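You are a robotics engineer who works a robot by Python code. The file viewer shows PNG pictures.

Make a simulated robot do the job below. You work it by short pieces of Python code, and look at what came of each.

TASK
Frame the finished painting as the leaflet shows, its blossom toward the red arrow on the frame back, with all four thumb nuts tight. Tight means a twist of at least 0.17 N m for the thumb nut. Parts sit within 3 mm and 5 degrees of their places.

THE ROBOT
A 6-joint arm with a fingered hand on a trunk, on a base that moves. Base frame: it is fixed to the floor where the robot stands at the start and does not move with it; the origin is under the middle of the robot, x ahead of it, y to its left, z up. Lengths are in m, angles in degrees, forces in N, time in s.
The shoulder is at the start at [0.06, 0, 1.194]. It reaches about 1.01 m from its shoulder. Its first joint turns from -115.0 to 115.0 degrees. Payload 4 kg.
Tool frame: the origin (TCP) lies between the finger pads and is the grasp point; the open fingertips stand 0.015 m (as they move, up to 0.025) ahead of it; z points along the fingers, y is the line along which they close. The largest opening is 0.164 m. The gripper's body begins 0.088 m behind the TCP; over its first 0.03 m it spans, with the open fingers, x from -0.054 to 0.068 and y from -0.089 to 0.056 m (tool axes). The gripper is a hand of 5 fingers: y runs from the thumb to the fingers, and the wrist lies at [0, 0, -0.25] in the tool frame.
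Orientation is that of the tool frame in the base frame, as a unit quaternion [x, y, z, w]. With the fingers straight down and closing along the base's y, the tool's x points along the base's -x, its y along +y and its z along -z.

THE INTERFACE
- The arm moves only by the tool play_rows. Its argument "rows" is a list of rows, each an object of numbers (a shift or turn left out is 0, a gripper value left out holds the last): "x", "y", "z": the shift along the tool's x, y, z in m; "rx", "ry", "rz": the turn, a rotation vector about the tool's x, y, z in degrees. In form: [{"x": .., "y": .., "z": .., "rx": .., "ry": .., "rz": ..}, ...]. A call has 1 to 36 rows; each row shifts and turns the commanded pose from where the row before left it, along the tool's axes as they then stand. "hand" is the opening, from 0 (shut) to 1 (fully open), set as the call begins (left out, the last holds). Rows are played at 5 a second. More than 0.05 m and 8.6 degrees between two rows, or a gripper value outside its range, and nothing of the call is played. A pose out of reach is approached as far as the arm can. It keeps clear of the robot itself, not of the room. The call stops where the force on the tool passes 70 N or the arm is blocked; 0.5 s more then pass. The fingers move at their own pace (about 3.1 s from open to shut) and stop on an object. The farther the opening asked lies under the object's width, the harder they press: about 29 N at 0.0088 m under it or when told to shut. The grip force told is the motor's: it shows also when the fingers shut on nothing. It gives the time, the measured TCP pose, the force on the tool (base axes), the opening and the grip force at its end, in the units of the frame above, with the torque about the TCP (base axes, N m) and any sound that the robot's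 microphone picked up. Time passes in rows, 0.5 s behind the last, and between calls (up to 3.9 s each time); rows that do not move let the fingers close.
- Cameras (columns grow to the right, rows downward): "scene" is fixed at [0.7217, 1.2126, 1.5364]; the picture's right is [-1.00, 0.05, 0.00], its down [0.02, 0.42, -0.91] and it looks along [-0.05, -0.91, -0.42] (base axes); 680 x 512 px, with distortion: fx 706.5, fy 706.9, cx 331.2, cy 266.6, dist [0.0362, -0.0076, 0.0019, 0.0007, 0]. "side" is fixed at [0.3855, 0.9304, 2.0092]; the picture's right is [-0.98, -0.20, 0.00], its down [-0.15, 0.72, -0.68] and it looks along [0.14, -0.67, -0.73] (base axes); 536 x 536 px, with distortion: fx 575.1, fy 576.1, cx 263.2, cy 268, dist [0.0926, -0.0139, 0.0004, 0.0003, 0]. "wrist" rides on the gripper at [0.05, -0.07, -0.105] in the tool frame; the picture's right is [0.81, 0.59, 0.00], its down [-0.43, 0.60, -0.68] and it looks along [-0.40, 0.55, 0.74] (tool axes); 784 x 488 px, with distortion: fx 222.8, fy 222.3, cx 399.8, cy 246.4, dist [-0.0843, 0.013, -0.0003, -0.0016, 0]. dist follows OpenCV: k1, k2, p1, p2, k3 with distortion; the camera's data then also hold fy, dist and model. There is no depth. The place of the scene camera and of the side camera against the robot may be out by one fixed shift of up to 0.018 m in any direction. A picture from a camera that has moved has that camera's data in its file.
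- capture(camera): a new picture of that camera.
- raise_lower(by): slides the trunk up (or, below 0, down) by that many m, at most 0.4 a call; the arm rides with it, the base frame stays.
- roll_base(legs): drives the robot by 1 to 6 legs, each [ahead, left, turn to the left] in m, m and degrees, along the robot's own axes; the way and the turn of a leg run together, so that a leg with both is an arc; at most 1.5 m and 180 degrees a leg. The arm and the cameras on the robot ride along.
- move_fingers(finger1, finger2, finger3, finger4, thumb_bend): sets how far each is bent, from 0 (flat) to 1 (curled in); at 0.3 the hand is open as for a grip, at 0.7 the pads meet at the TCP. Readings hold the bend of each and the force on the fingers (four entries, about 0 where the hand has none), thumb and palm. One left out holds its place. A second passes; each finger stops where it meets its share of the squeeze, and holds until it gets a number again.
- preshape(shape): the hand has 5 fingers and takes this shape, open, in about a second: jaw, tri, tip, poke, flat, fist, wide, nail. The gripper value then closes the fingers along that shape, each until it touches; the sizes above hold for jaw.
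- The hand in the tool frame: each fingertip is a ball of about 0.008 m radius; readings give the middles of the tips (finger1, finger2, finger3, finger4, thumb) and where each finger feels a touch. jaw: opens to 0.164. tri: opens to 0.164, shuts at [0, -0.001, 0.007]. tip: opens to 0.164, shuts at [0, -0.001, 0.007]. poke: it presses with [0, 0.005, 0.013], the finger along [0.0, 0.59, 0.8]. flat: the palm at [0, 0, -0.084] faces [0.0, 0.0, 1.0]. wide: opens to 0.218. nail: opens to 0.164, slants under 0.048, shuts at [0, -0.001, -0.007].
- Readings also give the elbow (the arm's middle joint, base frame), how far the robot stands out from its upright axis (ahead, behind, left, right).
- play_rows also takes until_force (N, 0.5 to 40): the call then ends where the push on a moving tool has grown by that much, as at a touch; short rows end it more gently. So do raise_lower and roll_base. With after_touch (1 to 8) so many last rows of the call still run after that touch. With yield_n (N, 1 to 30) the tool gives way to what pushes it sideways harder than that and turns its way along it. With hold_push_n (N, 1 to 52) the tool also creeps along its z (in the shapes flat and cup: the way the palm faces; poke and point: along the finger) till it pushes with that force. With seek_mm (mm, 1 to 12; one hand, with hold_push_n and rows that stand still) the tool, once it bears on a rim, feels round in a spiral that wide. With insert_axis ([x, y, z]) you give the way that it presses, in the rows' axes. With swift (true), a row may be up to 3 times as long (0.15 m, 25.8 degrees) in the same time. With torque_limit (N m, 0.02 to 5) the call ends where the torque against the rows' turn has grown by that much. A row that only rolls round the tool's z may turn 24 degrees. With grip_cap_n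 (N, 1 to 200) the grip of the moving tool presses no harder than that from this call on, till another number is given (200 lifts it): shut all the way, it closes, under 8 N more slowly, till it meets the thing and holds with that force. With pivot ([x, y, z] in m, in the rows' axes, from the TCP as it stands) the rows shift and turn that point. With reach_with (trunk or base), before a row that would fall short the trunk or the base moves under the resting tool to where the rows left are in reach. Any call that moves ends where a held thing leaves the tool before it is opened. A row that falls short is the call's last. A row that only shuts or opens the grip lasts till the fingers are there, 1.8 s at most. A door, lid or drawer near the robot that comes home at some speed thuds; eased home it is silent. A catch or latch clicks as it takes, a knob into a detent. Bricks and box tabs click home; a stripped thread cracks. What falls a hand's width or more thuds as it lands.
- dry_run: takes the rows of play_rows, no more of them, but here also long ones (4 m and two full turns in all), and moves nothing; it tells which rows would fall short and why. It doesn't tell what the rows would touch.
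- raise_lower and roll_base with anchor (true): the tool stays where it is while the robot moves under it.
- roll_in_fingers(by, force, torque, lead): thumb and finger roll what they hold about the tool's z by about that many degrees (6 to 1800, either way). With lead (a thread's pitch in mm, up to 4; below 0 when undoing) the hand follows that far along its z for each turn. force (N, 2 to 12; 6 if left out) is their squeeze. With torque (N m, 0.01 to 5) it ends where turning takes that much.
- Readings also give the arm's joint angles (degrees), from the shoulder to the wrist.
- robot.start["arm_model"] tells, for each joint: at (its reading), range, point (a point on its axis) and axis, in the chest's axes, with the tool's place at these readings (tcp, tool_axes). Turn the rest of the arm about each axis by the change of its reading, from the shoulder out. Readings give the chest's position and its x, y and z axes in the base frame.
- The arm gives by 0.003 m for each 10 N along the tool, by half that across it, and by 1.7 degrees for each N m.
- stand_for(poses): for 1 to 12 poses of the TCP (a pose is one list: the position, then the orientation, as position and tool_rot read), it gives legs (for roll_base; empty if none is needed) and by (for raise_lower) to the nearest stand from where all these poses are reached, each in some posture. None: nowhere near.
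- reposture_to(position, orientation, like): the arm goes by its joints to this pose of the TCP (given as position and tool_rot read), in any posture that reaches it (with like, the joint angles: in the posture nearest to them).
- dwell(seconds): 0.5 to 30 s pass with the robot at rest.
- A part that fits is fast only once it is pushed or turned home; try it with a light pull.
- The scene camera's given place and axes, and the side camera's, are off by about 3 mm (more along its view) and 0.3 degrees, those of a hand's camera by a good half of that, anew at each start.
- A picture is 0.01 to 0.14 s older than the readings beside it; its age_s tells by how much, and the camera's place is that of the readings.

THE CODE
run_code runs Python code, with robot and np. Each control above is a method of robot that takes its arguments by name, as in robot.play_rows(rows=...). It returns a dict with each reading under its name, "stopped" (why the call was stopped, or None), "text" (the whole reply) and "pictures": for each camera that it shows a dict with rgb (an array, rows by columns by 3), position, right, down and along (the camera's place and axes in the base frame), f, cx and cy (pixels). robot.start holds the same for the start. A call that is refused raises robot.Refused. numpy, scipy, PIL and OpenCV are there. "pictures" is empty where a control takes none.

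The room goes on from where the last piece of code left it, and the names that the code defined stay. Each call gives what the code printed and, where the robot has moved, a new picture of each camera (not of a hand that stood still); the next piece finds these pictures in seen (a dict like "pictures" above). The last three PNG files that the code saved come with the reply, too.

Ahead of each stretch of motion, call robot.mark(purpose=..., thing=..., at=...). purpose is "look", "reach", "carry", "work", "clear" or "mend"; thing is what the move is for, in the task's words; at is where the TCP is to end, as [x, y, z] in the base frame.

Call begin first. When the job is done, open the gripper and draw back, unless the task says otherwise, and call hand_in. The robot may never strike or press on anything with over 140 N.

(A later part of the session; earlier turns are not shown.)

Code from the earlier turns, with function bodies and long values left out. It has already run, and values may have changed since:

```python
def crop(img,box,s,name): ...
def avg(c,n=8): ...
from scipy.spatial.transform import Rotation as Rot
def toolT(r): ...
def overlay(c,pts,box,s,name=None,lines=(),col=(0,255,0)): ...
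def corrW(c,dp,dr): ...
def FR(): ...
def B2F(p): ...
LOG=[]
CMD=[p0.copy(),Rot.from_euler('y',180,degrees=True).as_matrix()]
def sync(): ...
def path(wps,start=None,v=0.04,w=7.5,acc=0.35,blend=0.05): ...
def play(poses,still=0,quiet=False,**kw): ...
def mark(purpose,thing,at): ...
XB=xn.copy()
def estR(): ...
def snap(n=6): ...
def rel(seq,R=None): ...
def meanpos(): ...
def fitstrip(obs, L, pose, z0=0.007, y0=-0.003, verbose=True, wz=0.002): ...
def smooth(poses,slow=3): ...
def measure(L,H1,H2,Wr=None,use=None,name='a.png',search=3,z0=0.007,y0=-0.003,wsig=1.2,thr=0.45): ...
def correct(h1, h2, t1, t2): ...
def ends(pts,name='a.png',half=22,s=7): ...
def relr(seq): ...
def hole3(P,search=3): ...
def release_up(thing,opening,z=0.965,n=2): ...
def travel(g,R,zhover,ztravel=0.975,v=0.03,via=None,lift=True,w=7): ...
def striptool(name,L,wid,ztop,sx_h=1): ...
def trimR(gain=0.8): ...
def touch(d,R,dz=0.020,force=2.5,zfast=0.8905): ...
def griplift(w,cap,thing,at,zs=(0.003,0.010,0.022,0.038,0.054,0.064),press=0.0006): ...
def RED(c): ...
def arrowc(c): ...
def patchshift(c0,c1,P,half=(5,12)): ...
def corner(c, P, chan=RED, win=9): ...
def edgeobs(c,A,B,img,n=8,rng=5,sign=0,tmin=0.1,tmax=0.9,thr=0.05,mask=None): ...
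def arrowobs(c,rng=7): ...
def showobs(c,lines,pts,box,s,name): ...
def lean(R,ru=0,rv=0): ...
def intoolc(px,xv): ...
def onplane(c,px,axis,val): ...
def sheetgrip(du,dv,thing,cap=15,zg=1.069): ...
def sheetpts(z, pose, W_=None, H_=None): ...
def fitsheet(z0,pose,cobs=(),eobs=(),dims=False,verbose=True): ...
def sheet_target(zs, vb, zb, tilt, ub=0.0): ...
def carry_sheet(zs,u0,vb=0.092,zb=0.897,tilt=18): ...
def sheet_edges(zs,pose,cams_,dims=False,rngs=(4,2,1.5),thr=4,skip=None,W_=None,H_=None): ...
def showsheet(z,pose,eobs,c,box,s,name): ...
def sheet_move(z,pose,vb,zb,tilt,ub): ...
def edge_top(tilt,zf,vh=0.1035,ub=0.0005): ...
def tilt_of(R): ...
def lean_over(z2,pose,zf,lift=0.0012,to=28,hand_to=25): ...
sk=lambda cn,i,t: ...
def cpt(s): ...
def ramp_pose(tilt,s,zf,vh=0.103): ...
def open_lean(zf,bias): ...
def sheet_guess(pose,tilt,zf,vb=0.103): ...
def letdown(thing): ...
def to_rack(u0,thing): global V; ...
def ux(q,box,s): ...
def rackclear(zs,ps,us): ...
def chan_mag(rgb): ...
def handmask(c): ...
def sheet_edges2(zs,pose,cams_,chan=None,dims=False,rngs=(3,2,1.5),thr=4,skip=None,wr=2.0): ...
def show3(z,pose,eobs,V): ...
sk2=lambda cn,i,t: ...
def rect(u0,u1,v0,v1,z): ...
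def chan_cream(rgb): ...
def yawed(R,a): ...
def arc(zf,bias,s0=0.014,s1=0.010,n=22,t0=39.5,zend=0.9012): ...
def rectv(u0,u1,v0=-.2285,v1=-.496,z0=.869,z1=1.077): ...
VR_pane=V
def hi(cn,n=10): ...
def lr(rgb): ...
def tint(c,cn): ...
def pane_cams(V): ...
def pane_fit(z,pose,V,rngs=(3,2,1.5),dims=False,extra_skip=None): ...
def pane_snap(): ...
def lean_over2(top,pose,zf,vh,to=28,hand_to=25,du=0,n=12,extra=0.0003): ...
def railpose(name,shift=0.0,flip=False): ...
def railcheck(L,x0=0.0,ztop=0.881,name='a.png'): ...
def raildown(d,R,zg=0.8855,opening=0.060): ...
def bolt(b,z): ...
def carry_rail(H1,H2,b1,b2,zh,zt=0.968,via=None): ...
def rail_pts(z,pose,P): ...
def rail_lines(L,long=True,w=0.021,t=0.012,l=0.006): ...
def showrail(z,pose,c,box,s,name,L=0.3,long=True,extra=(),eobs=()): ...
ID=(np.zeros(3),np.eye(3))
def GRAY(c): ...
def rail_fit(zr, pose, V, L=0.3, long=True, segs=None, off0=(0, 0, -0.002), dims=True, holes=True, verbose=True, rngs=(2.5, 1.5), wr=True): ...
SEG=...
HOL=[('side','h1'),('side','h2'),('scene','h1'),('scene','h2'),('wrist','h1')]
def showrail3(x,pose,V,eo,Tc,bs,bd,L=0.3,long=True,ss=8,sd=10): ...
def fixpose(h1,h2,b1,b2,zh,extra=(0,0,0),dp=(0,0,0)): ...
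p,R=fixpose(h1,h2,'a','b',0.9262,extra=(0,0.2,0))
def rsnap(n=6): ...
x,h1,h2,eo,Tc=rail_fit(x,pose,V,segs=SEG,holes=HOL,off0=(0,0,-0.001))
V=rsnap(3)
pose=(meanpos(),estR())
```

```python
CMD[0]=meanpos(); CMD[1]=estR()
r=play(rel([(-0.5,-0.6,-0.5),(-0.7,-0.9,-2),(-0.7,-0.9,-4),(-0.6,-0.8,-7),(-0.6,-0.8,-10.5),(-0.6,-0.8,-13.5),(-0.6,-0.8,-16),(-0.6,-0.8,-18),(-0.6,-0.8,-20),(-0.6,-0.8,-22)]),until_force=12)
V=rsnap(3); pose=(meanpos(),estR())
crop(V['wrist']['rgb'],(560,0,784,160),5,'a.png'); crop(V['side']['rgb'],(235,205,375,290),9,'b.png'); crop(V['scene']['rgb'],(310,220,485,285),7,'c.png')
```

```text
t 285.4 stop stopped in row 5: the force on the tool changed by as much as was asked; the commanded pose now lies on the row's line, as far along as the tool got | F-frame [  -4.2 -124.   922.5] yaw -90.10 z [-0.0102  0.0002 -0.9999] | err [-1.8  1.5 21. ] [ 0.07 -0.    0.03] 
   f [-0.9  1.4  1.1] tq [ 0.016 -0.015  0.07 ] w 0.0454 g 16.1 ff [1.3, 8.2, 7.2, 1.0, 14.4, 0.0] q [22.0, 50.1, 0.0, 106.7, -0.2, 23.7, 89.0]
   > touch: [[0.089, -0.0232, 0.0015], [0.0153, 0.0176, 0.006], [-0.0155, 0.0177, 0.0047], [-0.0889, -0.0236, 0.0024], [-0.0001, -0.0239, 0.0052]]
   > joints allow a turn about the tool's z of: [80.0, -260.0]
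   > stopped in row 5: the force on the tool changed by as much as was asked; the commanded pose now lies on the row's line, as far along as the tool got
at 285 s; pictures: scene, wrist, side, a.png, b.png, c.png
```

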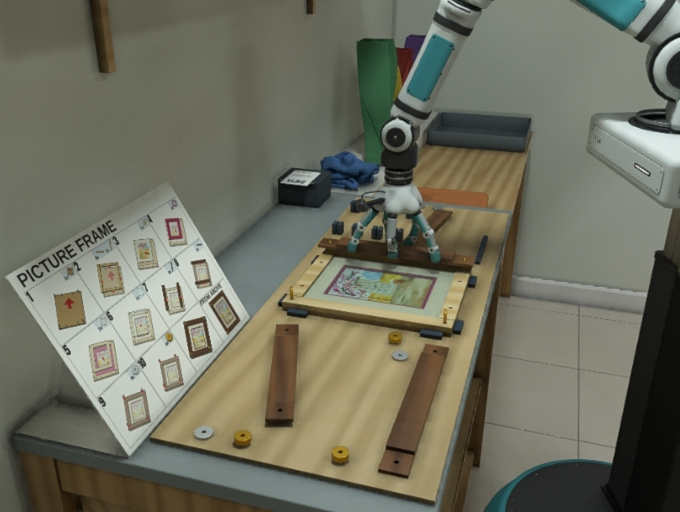

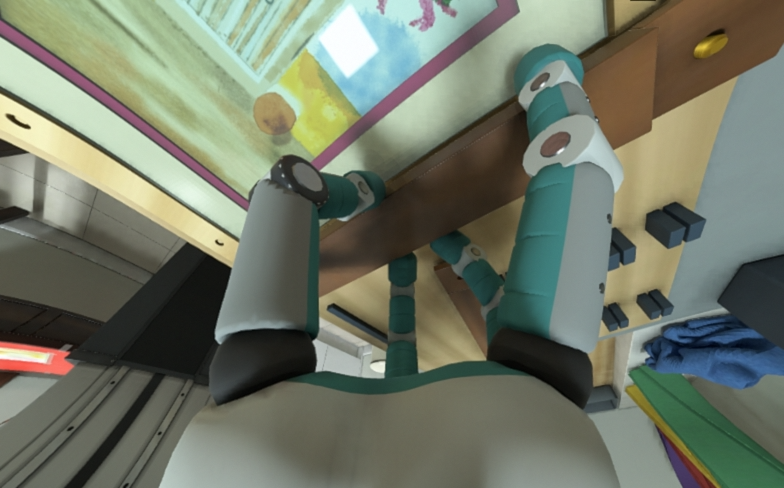

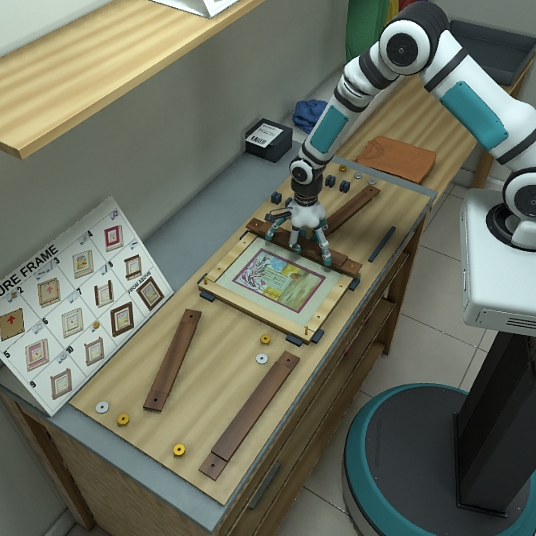

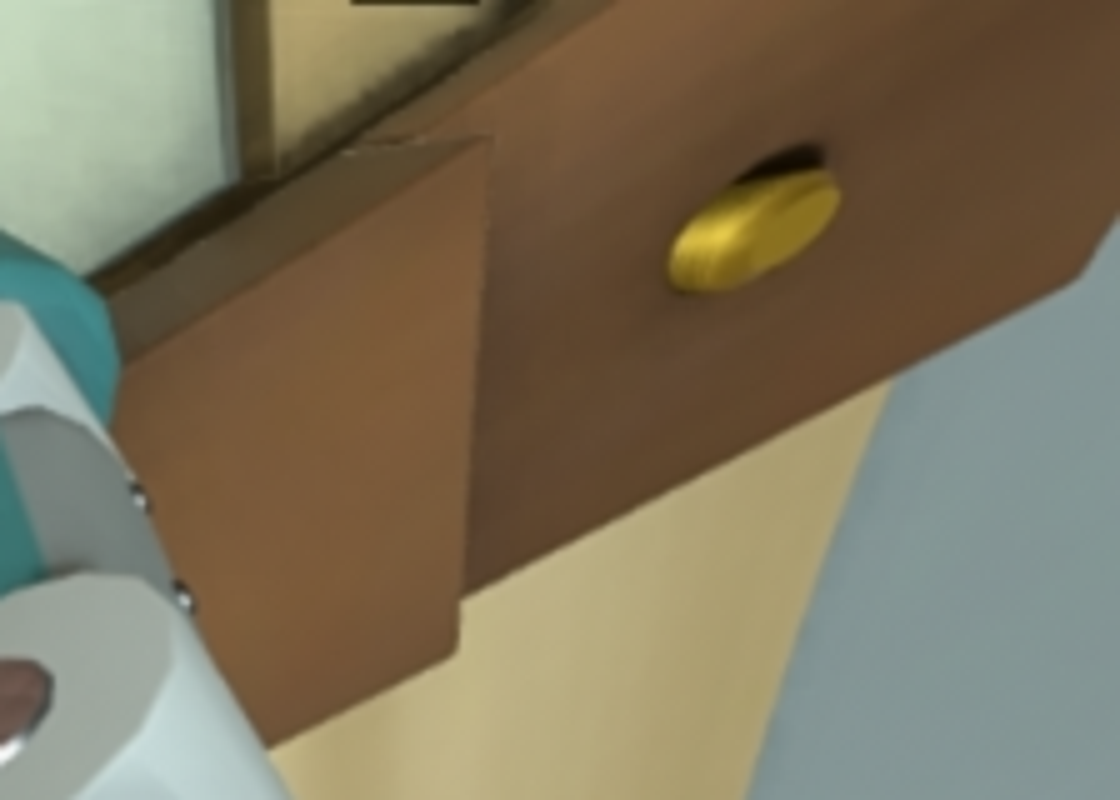

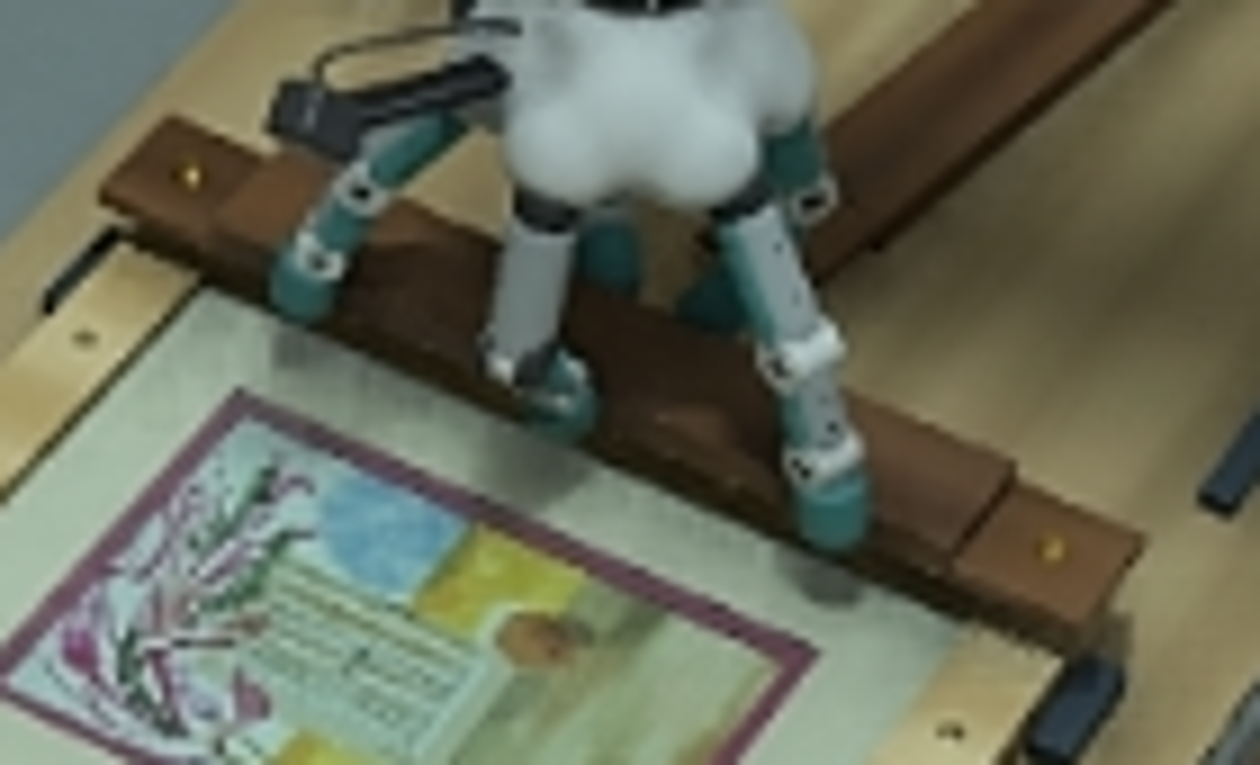

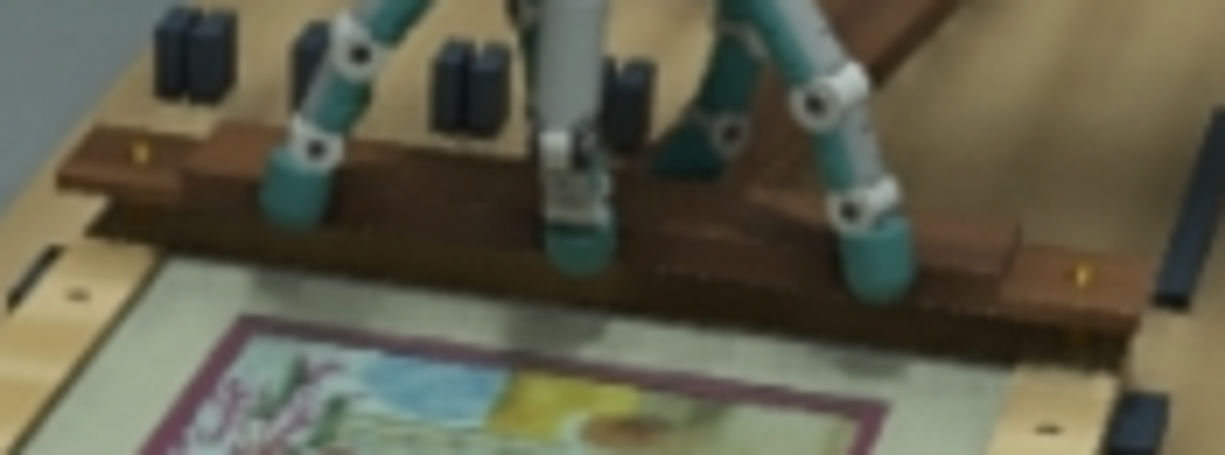

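```python
V=rsnap(6); V['wrist']=corrW(avg('wrist',12),XB[15:18],XB[18:21]); pose=(meanpos(),estR())
x,h1,h2,eo,Tc=rail_fit(x,pose,V,segs=SEG,holes=[],off0=(0,0,-0.0015))
Hc=rail_pts(x,ID,[(0.15,0,x[11])])[0]; print(Hc)
def circ3(c,r): return [c+r*np.array([np.cos(a),np.sin(a),0]) for a in np.linspace(0,2*np.pi,33)]
overlay(Tc,[],(685,20,740,70),18,'a.png',lines=[circ3(Hc,0.0035)])
crop(V['wrist']['rgb'],(685,20,740,70),18,'b.png')
crop(VR_pane['wrist']['rgb'],(0,0,784,488),1,'c.png')
```

```text
in hand [ 2.8 -2.9  2.9] [ 0.51  0.82 -0.12] off [-1.1  1.  -0.8] dims [20.9 13.4  6.6] rms 0.89 holes res []
holes [ 148.6 -120.3  912.6] [-151.4 -120.   911.4]
[ 0.1529 -0.0033  0.0074]
at 285 s; pictures: a.png, b.png, c.png
```

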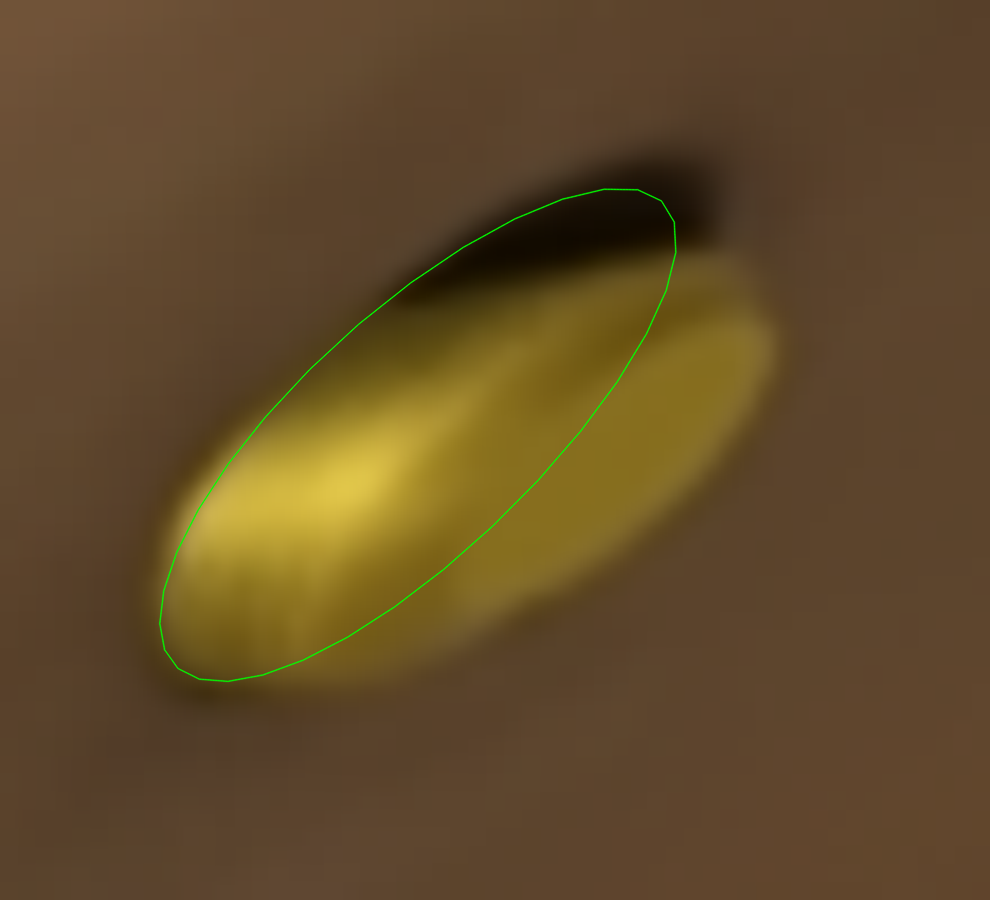

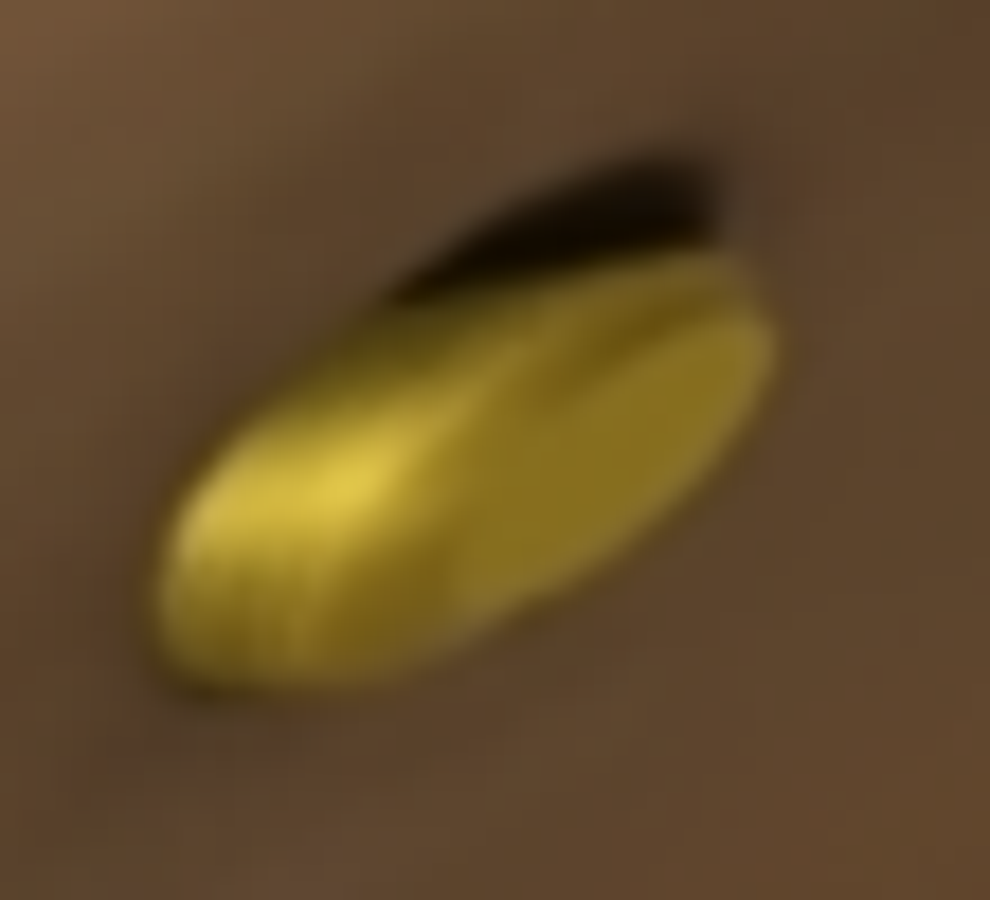

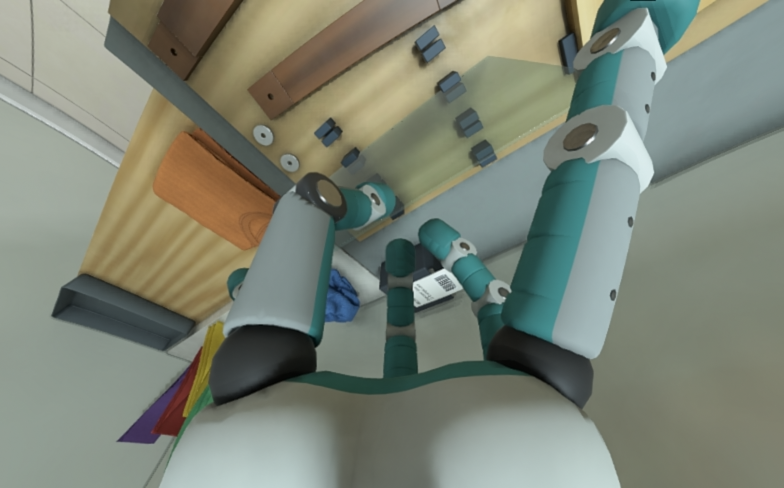

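```python
mark('mend','long rail',CMD[0]+[0,0,0.002])
r=play(rel([(0,0,1.2),(0,-0.2,2.4),(0,-0.4,2.8)]),still=1)
V=rsnap(4); V['wrist']=corrW(avg('wrist',12),XB[15:18],XB[18:21]); pose=(meanpos(),estR())
x,h1,h2,eo,Tc=rail_fit(x,pose,V,segs=SEG,holes=[],off0=(0,0,-0.0015))
crop(V['wrist']['rgb'],(685,20,740,70),14,'a.png')
crop(V['side']['rgb'],(335,255,365,280),24,'b.png'); crop(V['scene']['rgb'],(450,245,480,270),24,'c.png')
```

```text
t 286.4 stop None | F-frame [  -4.2 -126.2  925.3] yaw -90.10 z [-0.0102  0.0002 -0.9999] | err [-0.  -1.8  0. ] [0. 0. 0.] 
   f [-0.2  1.3 -0.2] tq [ 0.018 -0.047  0.03 ] w 0.0457 g 15.9 ff [1.6, 8.9, 7.8, 1.2, 14.6, 0.0] q [22.1, 49.7, 0.0, 107.0, -0.2, 23.9, 88.9]
   > touch: [[0.089, -0.0231, 0.0024], [0.0152, 0.0181, 0.0059], [-0.0164, 0.0182, 0.0063], [-0.0892, -0.0246, 0.0023], [-0.0002, -0.0236, 0.0064]]
   > joints allow a turn about the tool's z of: [80.0, -260.0]
in hand [ 2.5 -3.3  2.4] [ 0.29  0.72 -0.17] off [-1.4  1.1 -0.8] dims [20.8 13.   6.6] rms 1.2 holes res []
holes [ 147.5 -121.2  915.3] [-152.5 -121.2  914.9]
at 286 s; pictures: scene, wrist, side, a.png, b.png, c.png
```

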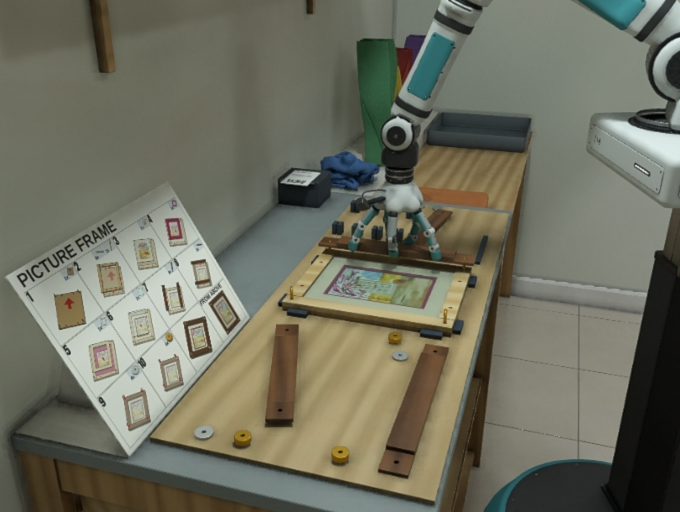

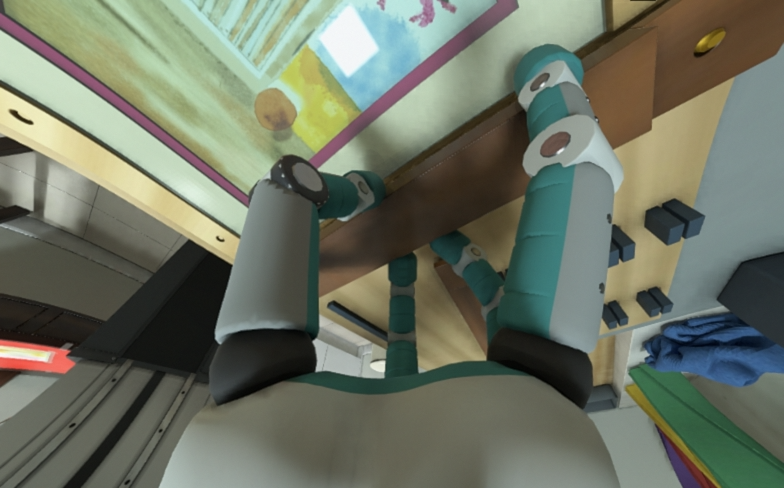

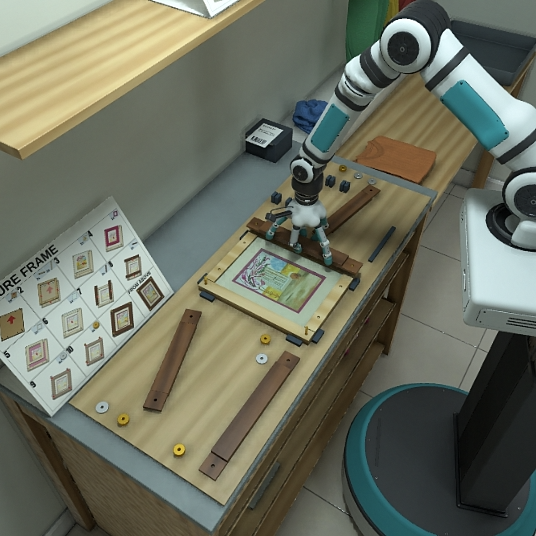

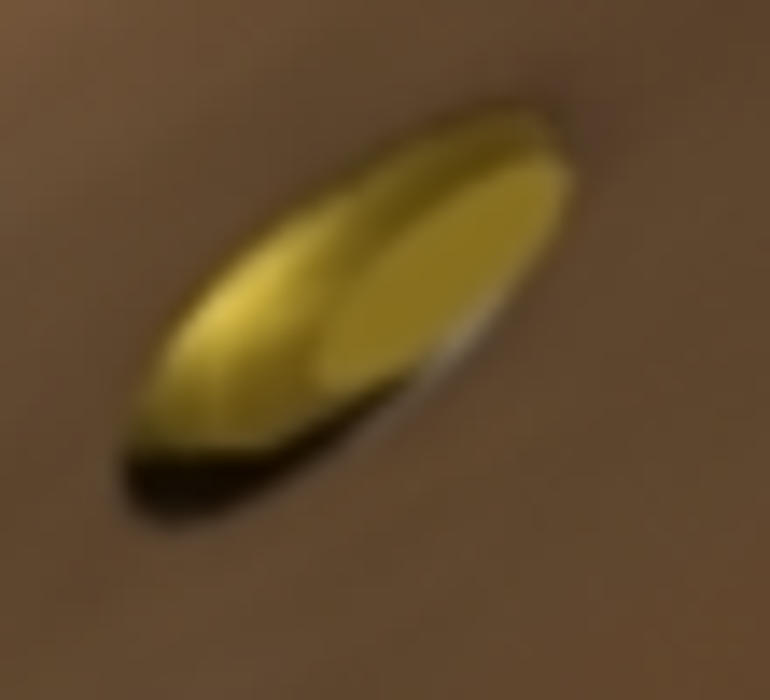

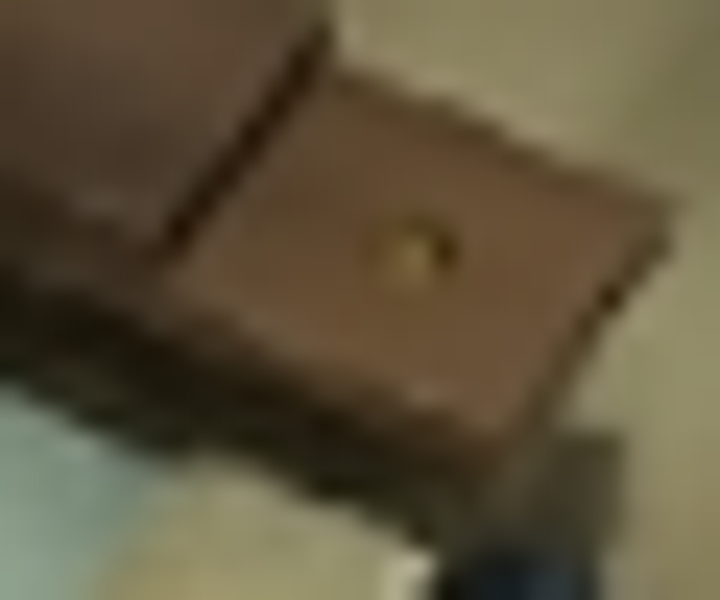

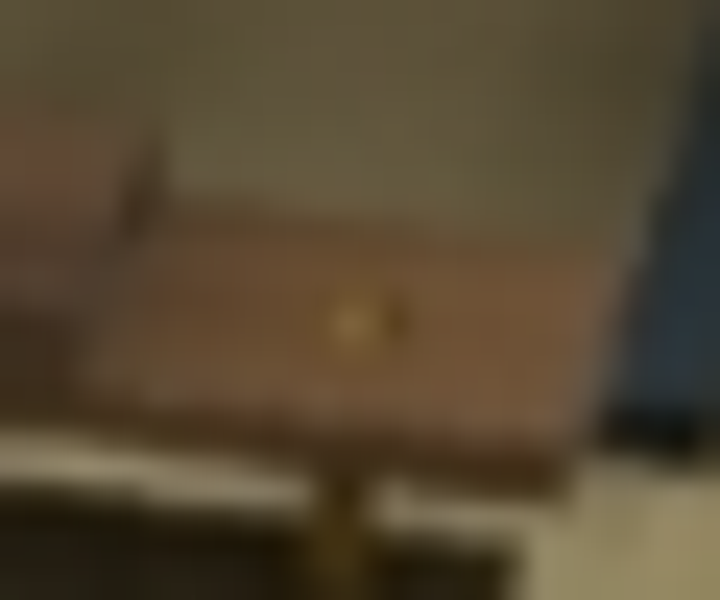

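```python
mark('work','long rail',CMD[0]+[0,0,-0.02])
seq=[(0.4,0.35,0),(0.7,0.6,0),(0.9,0.8,0),(1.1,0.95,0),(1.3,1.1,0),(1.45,1.25,0),(1.6,1.4,0)]
r=play(rel(seq),still=5,hold_push_n=4); sync()
V=rsnap(3); pose=(meanpos(),estR())
crop(V['wrist']['rgb'],(620,0,784,130),6,'a.png'); crop(V['side']['rgb'],(235,205,375,290),9,'b.png'); crop(V['scene']['rgb'],(310,220,485,285),7,'c.png')
```

```text
t 289.1 stop None | F-frame [  -1.5 -125.2  922.5] yaw -90.10 z [-0.0102  0.0002 -0.9999] | err [ 1.1 -2.2 -2.8] [0. 0. 0.] 
   f [-2.8 -1.4  2.9] tq [ 0.018 -0.047  0.04 ] w 0.0459 g 16.7 ff [1.6, 11.0, 9.7, 1.9, 15.7, 0.0] q [22.0, 50.3, 0.0, 106.4, -0.3, 23.9, 89.0]
   > mean force: [-3.01, -0.33, 3.38]
   > touch: [[0.0881, -0.0244, 0.0001], [0.0152, 0.0182, 0.0063], [-0.017, 0.0178, 0.0045], [-0.0893, -0.0247, 0.0031], [-0.0004, -0.0242, 0.0067]]
   > joints allow a turn about the tool's z of: [80.0, -260.0]
at 289 s; pictures: scene, wrist, side, a.png, b.png, c.png
```

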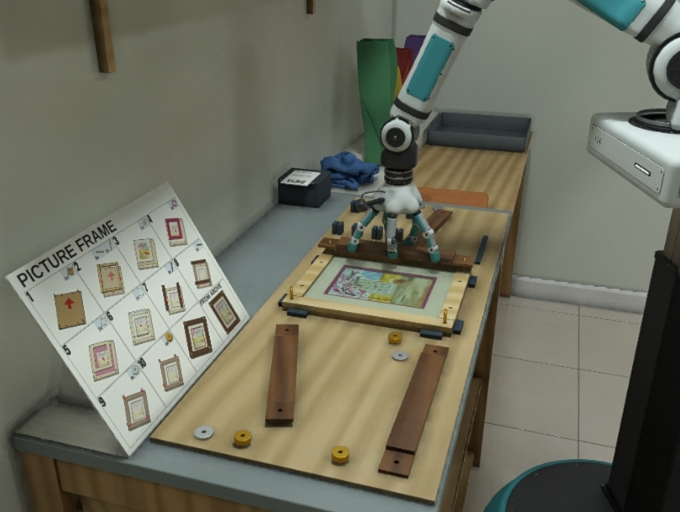

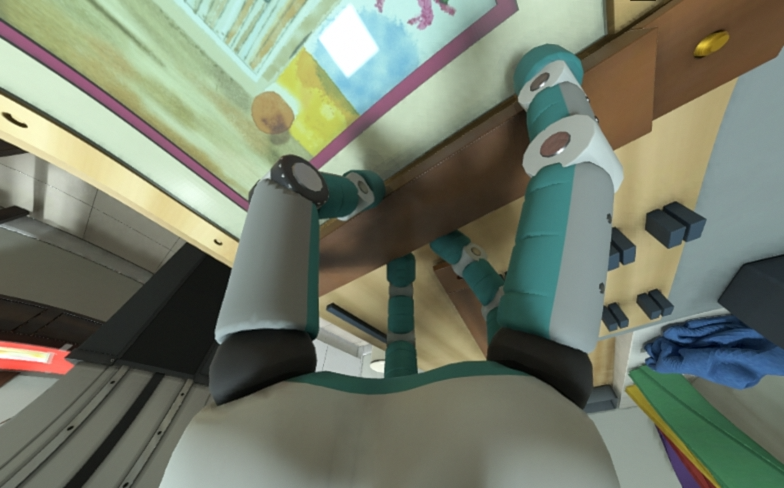

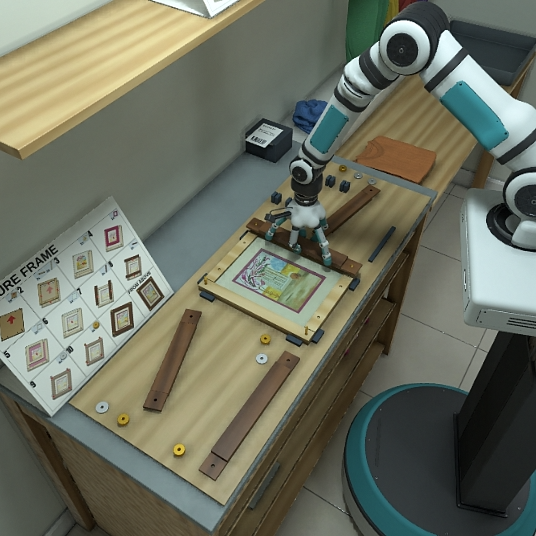

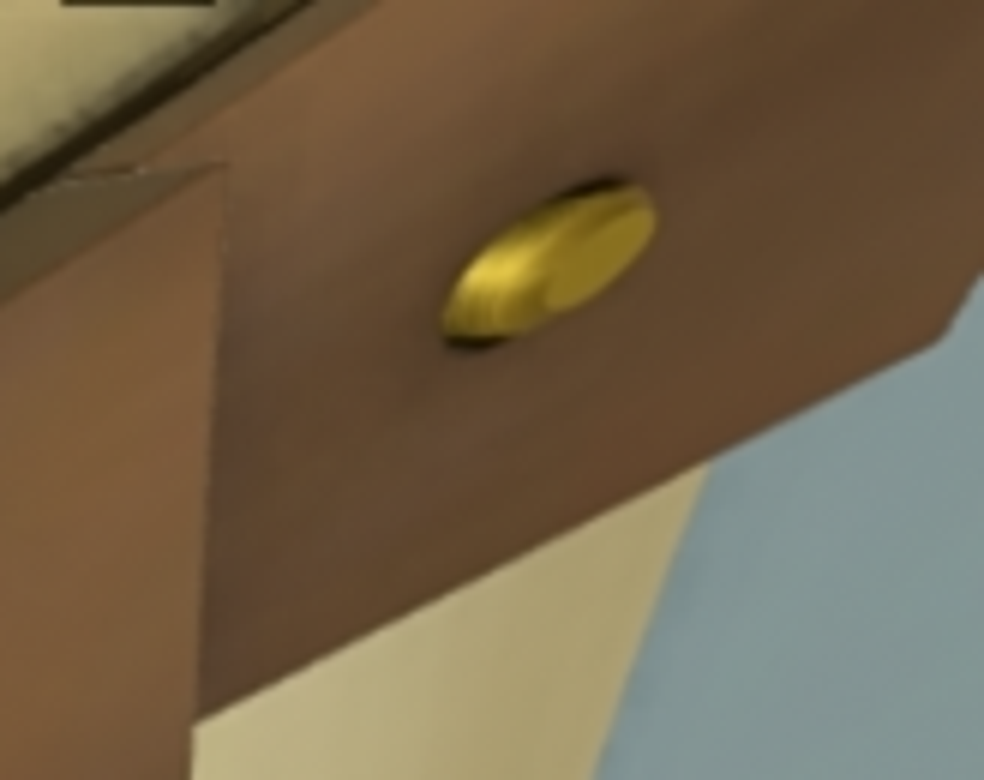

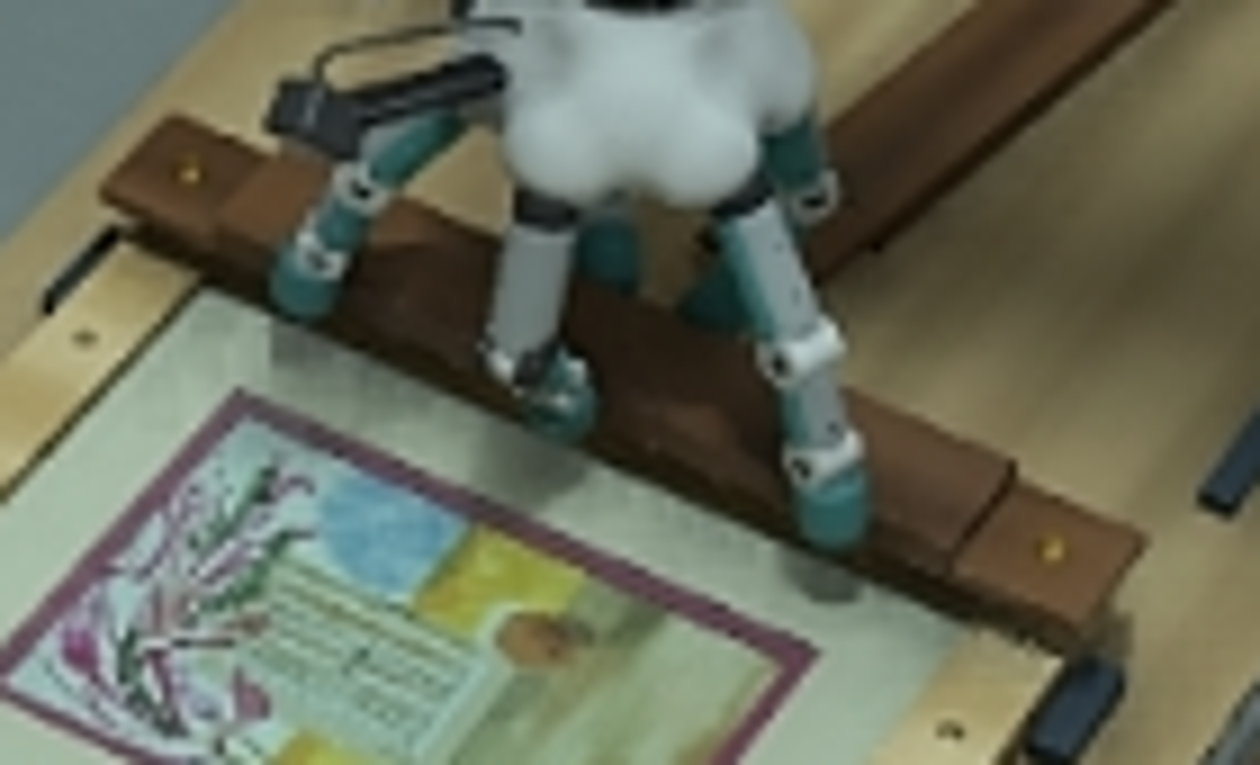

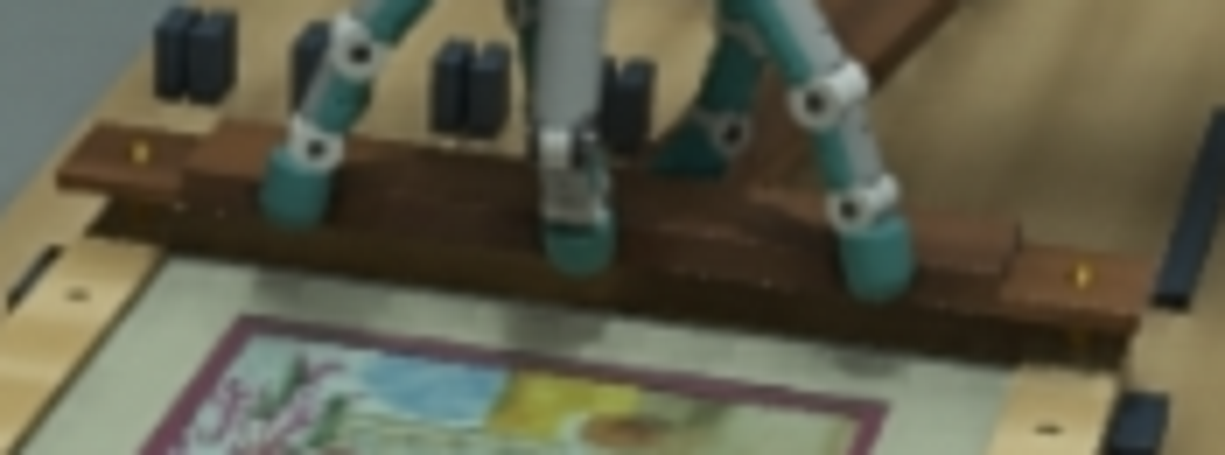

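```python
for L_ in LOG:
    p,R=toolT(L_); f=B2F(p)*1000
    if abs(f[0])<20 and abs(abs(f[1])-122)<12 and f[2]<945 and L_['clock']<130 or L_['clock']>280:
        print(L_['clock'],np.round(f,1),np.round(np.array(L_['ft_force'])@FR(),1),np.round(np.array(L_['ft_torque'])@FR(),2),L_['width'],(L_['stopped'] or '')[:20])
```

```text
41.1 [  1.8 123.  938.4] [ 0.   0.4 -0.3] [-0.01 -0.03 -0.01] 0.0286 
41.6 [ -0.7 122.  935.4] [-0.  -0.5  0. ] [0.01 0.01 0.  ] 0.0291 
43.3 [ -3.3 122.4 927.5] [-0.6  0.6 -0.1] [ 0.   -0.06  0.05] 0.0293 stopped in row 6: th
44.4 [ -2.5 120.3 924.4] [-0.4 -0.4  0.1] [-0.01 -0.01  0.  ] 0.0291 
45.9 [ -1.6 122.7 911.9] [ 0.5 -1.9  0.6] [-0.01 -0.01  0.04] 0.0295 stopped in row 5: th
47.7 [ -1.6 122.2 911.9] [0.4 2.2 1.4] [ 0.04  0.01 -0.01] 0.0305 stopped in row 4: th
49.4 [ -0.7 122.5 908.7] [ 0.6 -0.6 -0.3] [ 0.02 -0.02 -0.07] 0.0306 stopped in row 6: th
51.3 [ -1.8 122.1 896.5] [-1.   2.1  4.3] [ 0.01 -0.04 -0.06] 0.0302 
53.4 [ -1.8 121.5 896.9] [ 0.3 -0.4  2.8] [-0.09 -0.01  0.01] 0.0468 
69.3 [   0.8 -121.3  939.4] [ 0.6  1.3 -0.1] [ 0.   -0.01  0.  ] 0.0297 
70.0 [   1.6 -122.5  936.4] [ 0.2  0.1 -0.7] [ 0.01 -0.03 -0.03] 0.0297 
71.5 [   1.6 -123.4  927. ] [-0.9  0.1 -1.2] [-0.02  0.02 -0.03] 0.0293 
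73.3 [   2.1 -124.4  895.6] [-0.5  2.2  7.8] [0.1  0.01 0.06] 0.0298 
83.5 [  -0.8 -129.   905.8] [-0.  -0.5  0.1] [-0.02  0.    0.03] 0.1 
85.0 [   4.1 -123.9  900.6] [-0.3  0.7  0.3] [0.01 0.04 0.02] 0.1001 stopped in row 5: th
86.7 [ -15.8 -125.2  899.1] [0.2 0.2 2.2] [-0.11 -0.15  0.05] 0.1003 
280.2 [  -5.3 -122.5  937.1] [-0.6  0.4 -0.9] [-0.03 -0.04  0.  ] 0.0445 
281.4 [  -1.5 -124.8  938.6] [ 0.2  0.3 -1.8] [-0.01  0.03  0.  ] 0.0445 
282.7 [  -2.1 -124.4  926.1] [-0.5 -0.5 -1.6] [ 0.01 -0.01  0.  ] 0.0445 
283.8 [  -1.9 -124.8  923.8] [-0.8 -0.7  1.1] [-0.02 -0.02  0.02] 0.0445 stopped in row 3: th
285.4 [  -4.2 -124.   922.5] [-0.9  1.4  1.1] [ 0.02 -0.02  0.07] 0.0454 stopped in row 5: th
286.4 [  -4.2 -126.2  925.3] [-0.2  1.3 -0.2] [ 0.02 -0.05  0.03] 0.0457 
289.1 [  -1.5 -125.2  922.5] [-2.8 -1.4  2.9] [ 0.02 -0.05  0.04] 0.0459
at 289 s; pictures: none, as the robot has not moved
```

```python
seq=[(-0.5,0,0),(-0.9,0,0),(-1.2,0,0),(-1.5,0,0),(-1.75,0,0),(-2.0,0,0),(-2.2,0,0),(-2.4,0,0)]
r=play(rel(seq),still=6,hold_push_n=2); sync()
V=rsnap(3); pose=(meanpos(),estR())
crop(V['wrist']['rgb'],(620,0,784,130),6,'a.png'); crop(V['side']['rgb'],(235,205,375,290),9,'b.png'); crop(V['scene']['rgb'],(310,220,485,285),7,'c.png')
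```

```text
t 292.3 stop None | F-frame [  -4.1 -124.   918.2] yaw -90.21 z [-0.0177 -0.0032 -0.9998] | err [-0.2  1.2 -4.3] [-0.2   0.43 -0.11] 
   f [ 0.1  0.  -0.1] tq [-0.014  0.177  0.01 ] w 0.0459 g 16.1 ff [1.9, 10.8, 9.6, 1.9, 16.5, 0.1] q [22.0, 50.6, 0.0, 106.4, -0.3, 23.8, 89.1]
   > mean force: [0.05, -0.4, 0.15]
   > touch: [[0.0896, -0.0245, 0.0014], [0.016, 0.0183, 0.0058], [-0.0168, 0.0179, 0.005], [-0.0891, -0.0245, 0.0009], [-0.0001, -0.0242, 0.0056]]
   > joints allow a turn about the tool's z of: [80.0, -260.0]
at 292 s; pictures: scene, wrist, side, a.png, b.png, c.png
```

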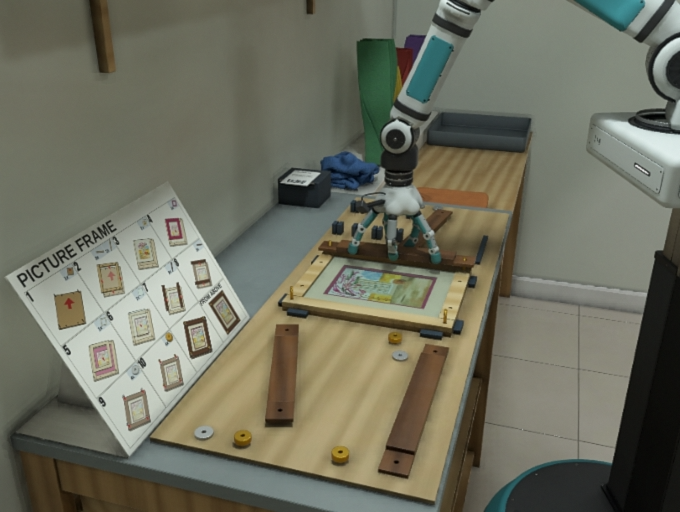

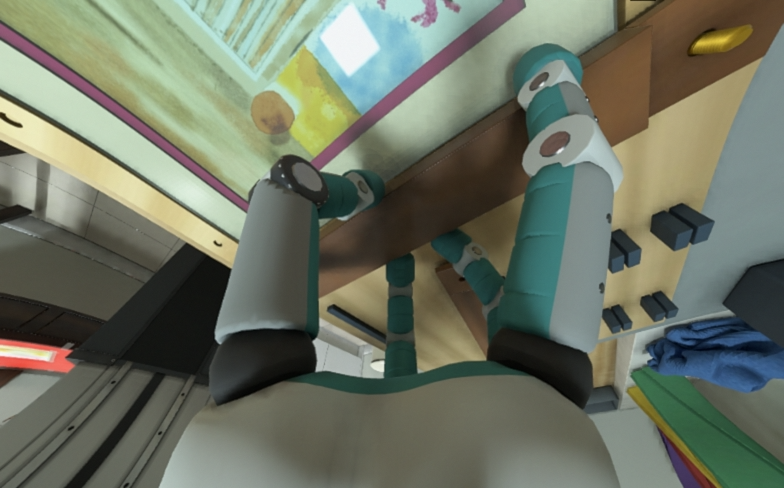

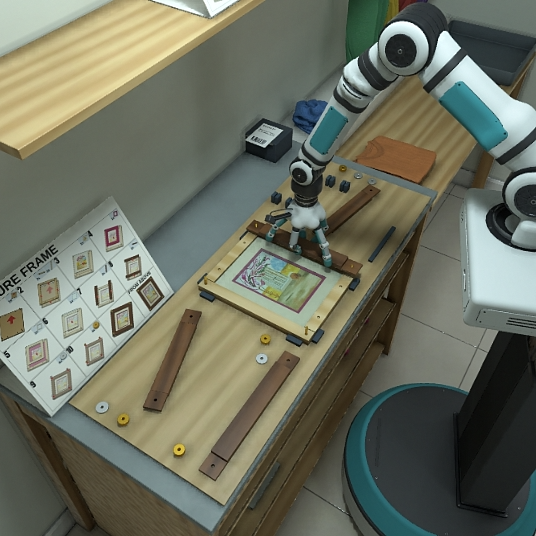

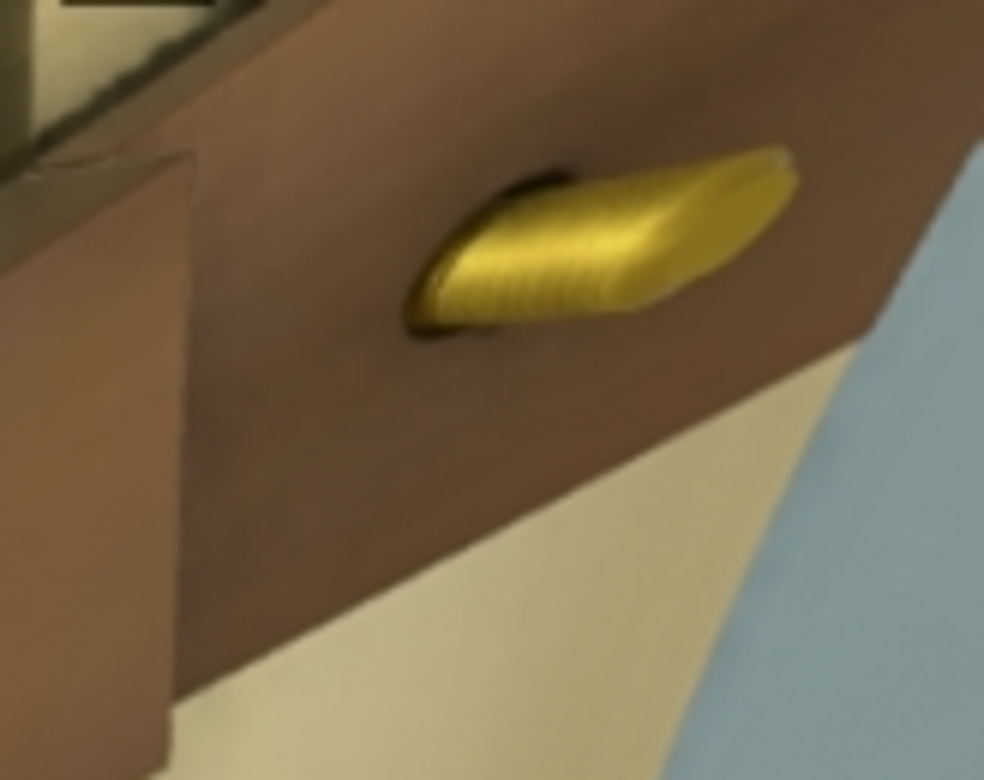

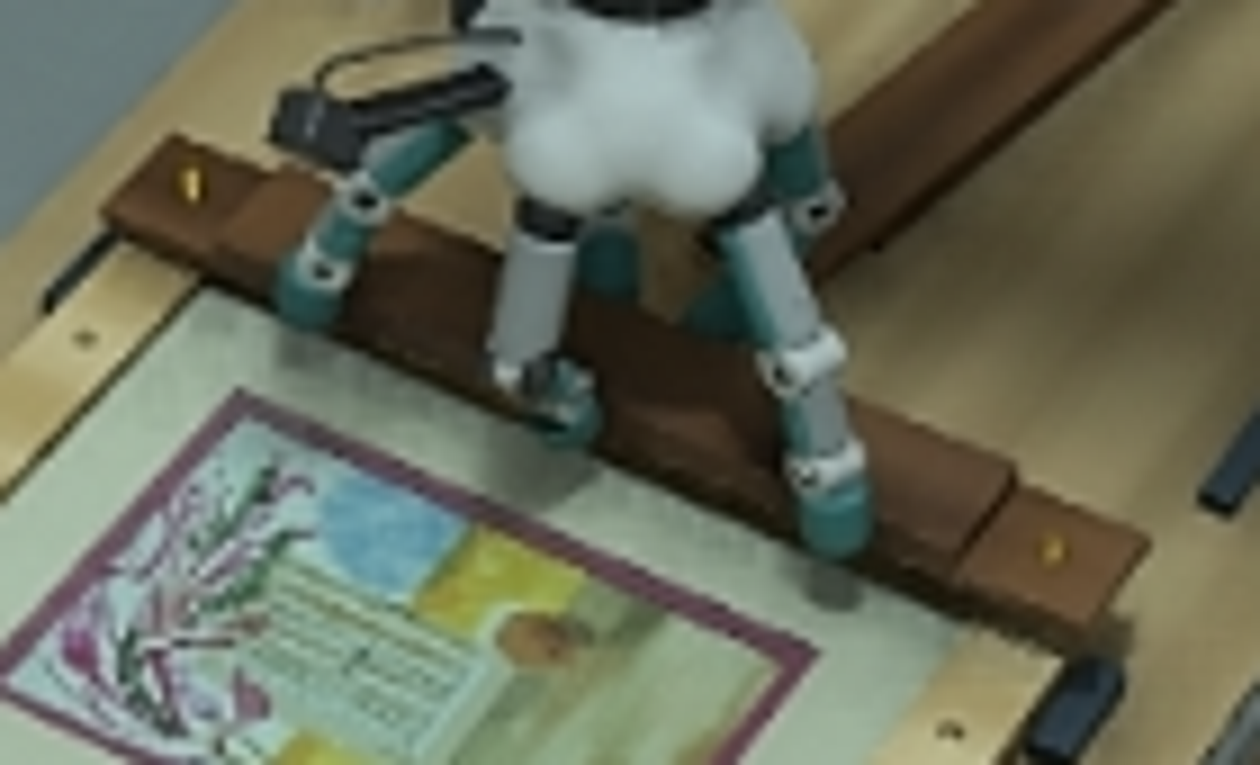

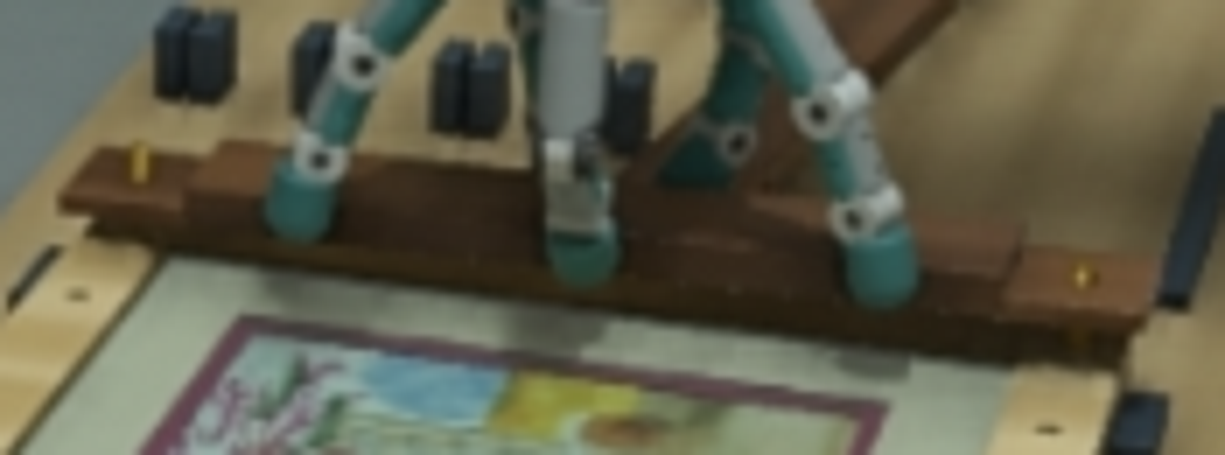

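```python
seq=[(0.25,-0.35,0),(0.45,-0.65,0),(0.6,-0.9,0),(0.75,-1.1,0),(0.85,-1.3,0),(0.95,-1.5,0)]
r=play(rel(seq),still=2,hold_push_n=2); sync()
V=rsnap(3); pose=(meanpos(),estR())
crop(V['wrist']['rgb'],(620,0,784,130),6,'a.png'); crop(V['side']['rgb'],(235,205,375,290),9,'b.png'); crop(V['scene']['rgb'],(310,220,485,285),7,'c.png')
```

```text
t 294.2 stop None | F-frame [  -3.  -125.7  916.4] yaw -90.21 z [-0.0122 -0.0002 -0.9999] | err [ 0.1 -0.1 -1.8] [ 0.17 -0.32 -0.  ] 
   f [ 0.4  0.1 -0.4] tq [-0.011  0.028  0.03 ] w 0.0458 g 16.1 ff [1.9, 10.7, 9.7, 2.0, 16.5, 0.1] q [22.1, 51.0, 0.0, 106.4, -0.3, 23.2, 89.0]
   > mean force: [-0.06, -0.11, -1.37]
   > touch: [[0.0892, -0.0241, 0.0013], [0.0159, 0.0186, 0.0063], [-0.0171, 0.0184, 0.0055], [-0.0893, -0.0248, 0.0024], [-0.0003, -0.0245, 0.0063]]
   > joints allow a turn about the tool's z of: [80.0, -260.0]
at 294 s; pictures: scene, wrist, side, a.png, b.png, c.png
```

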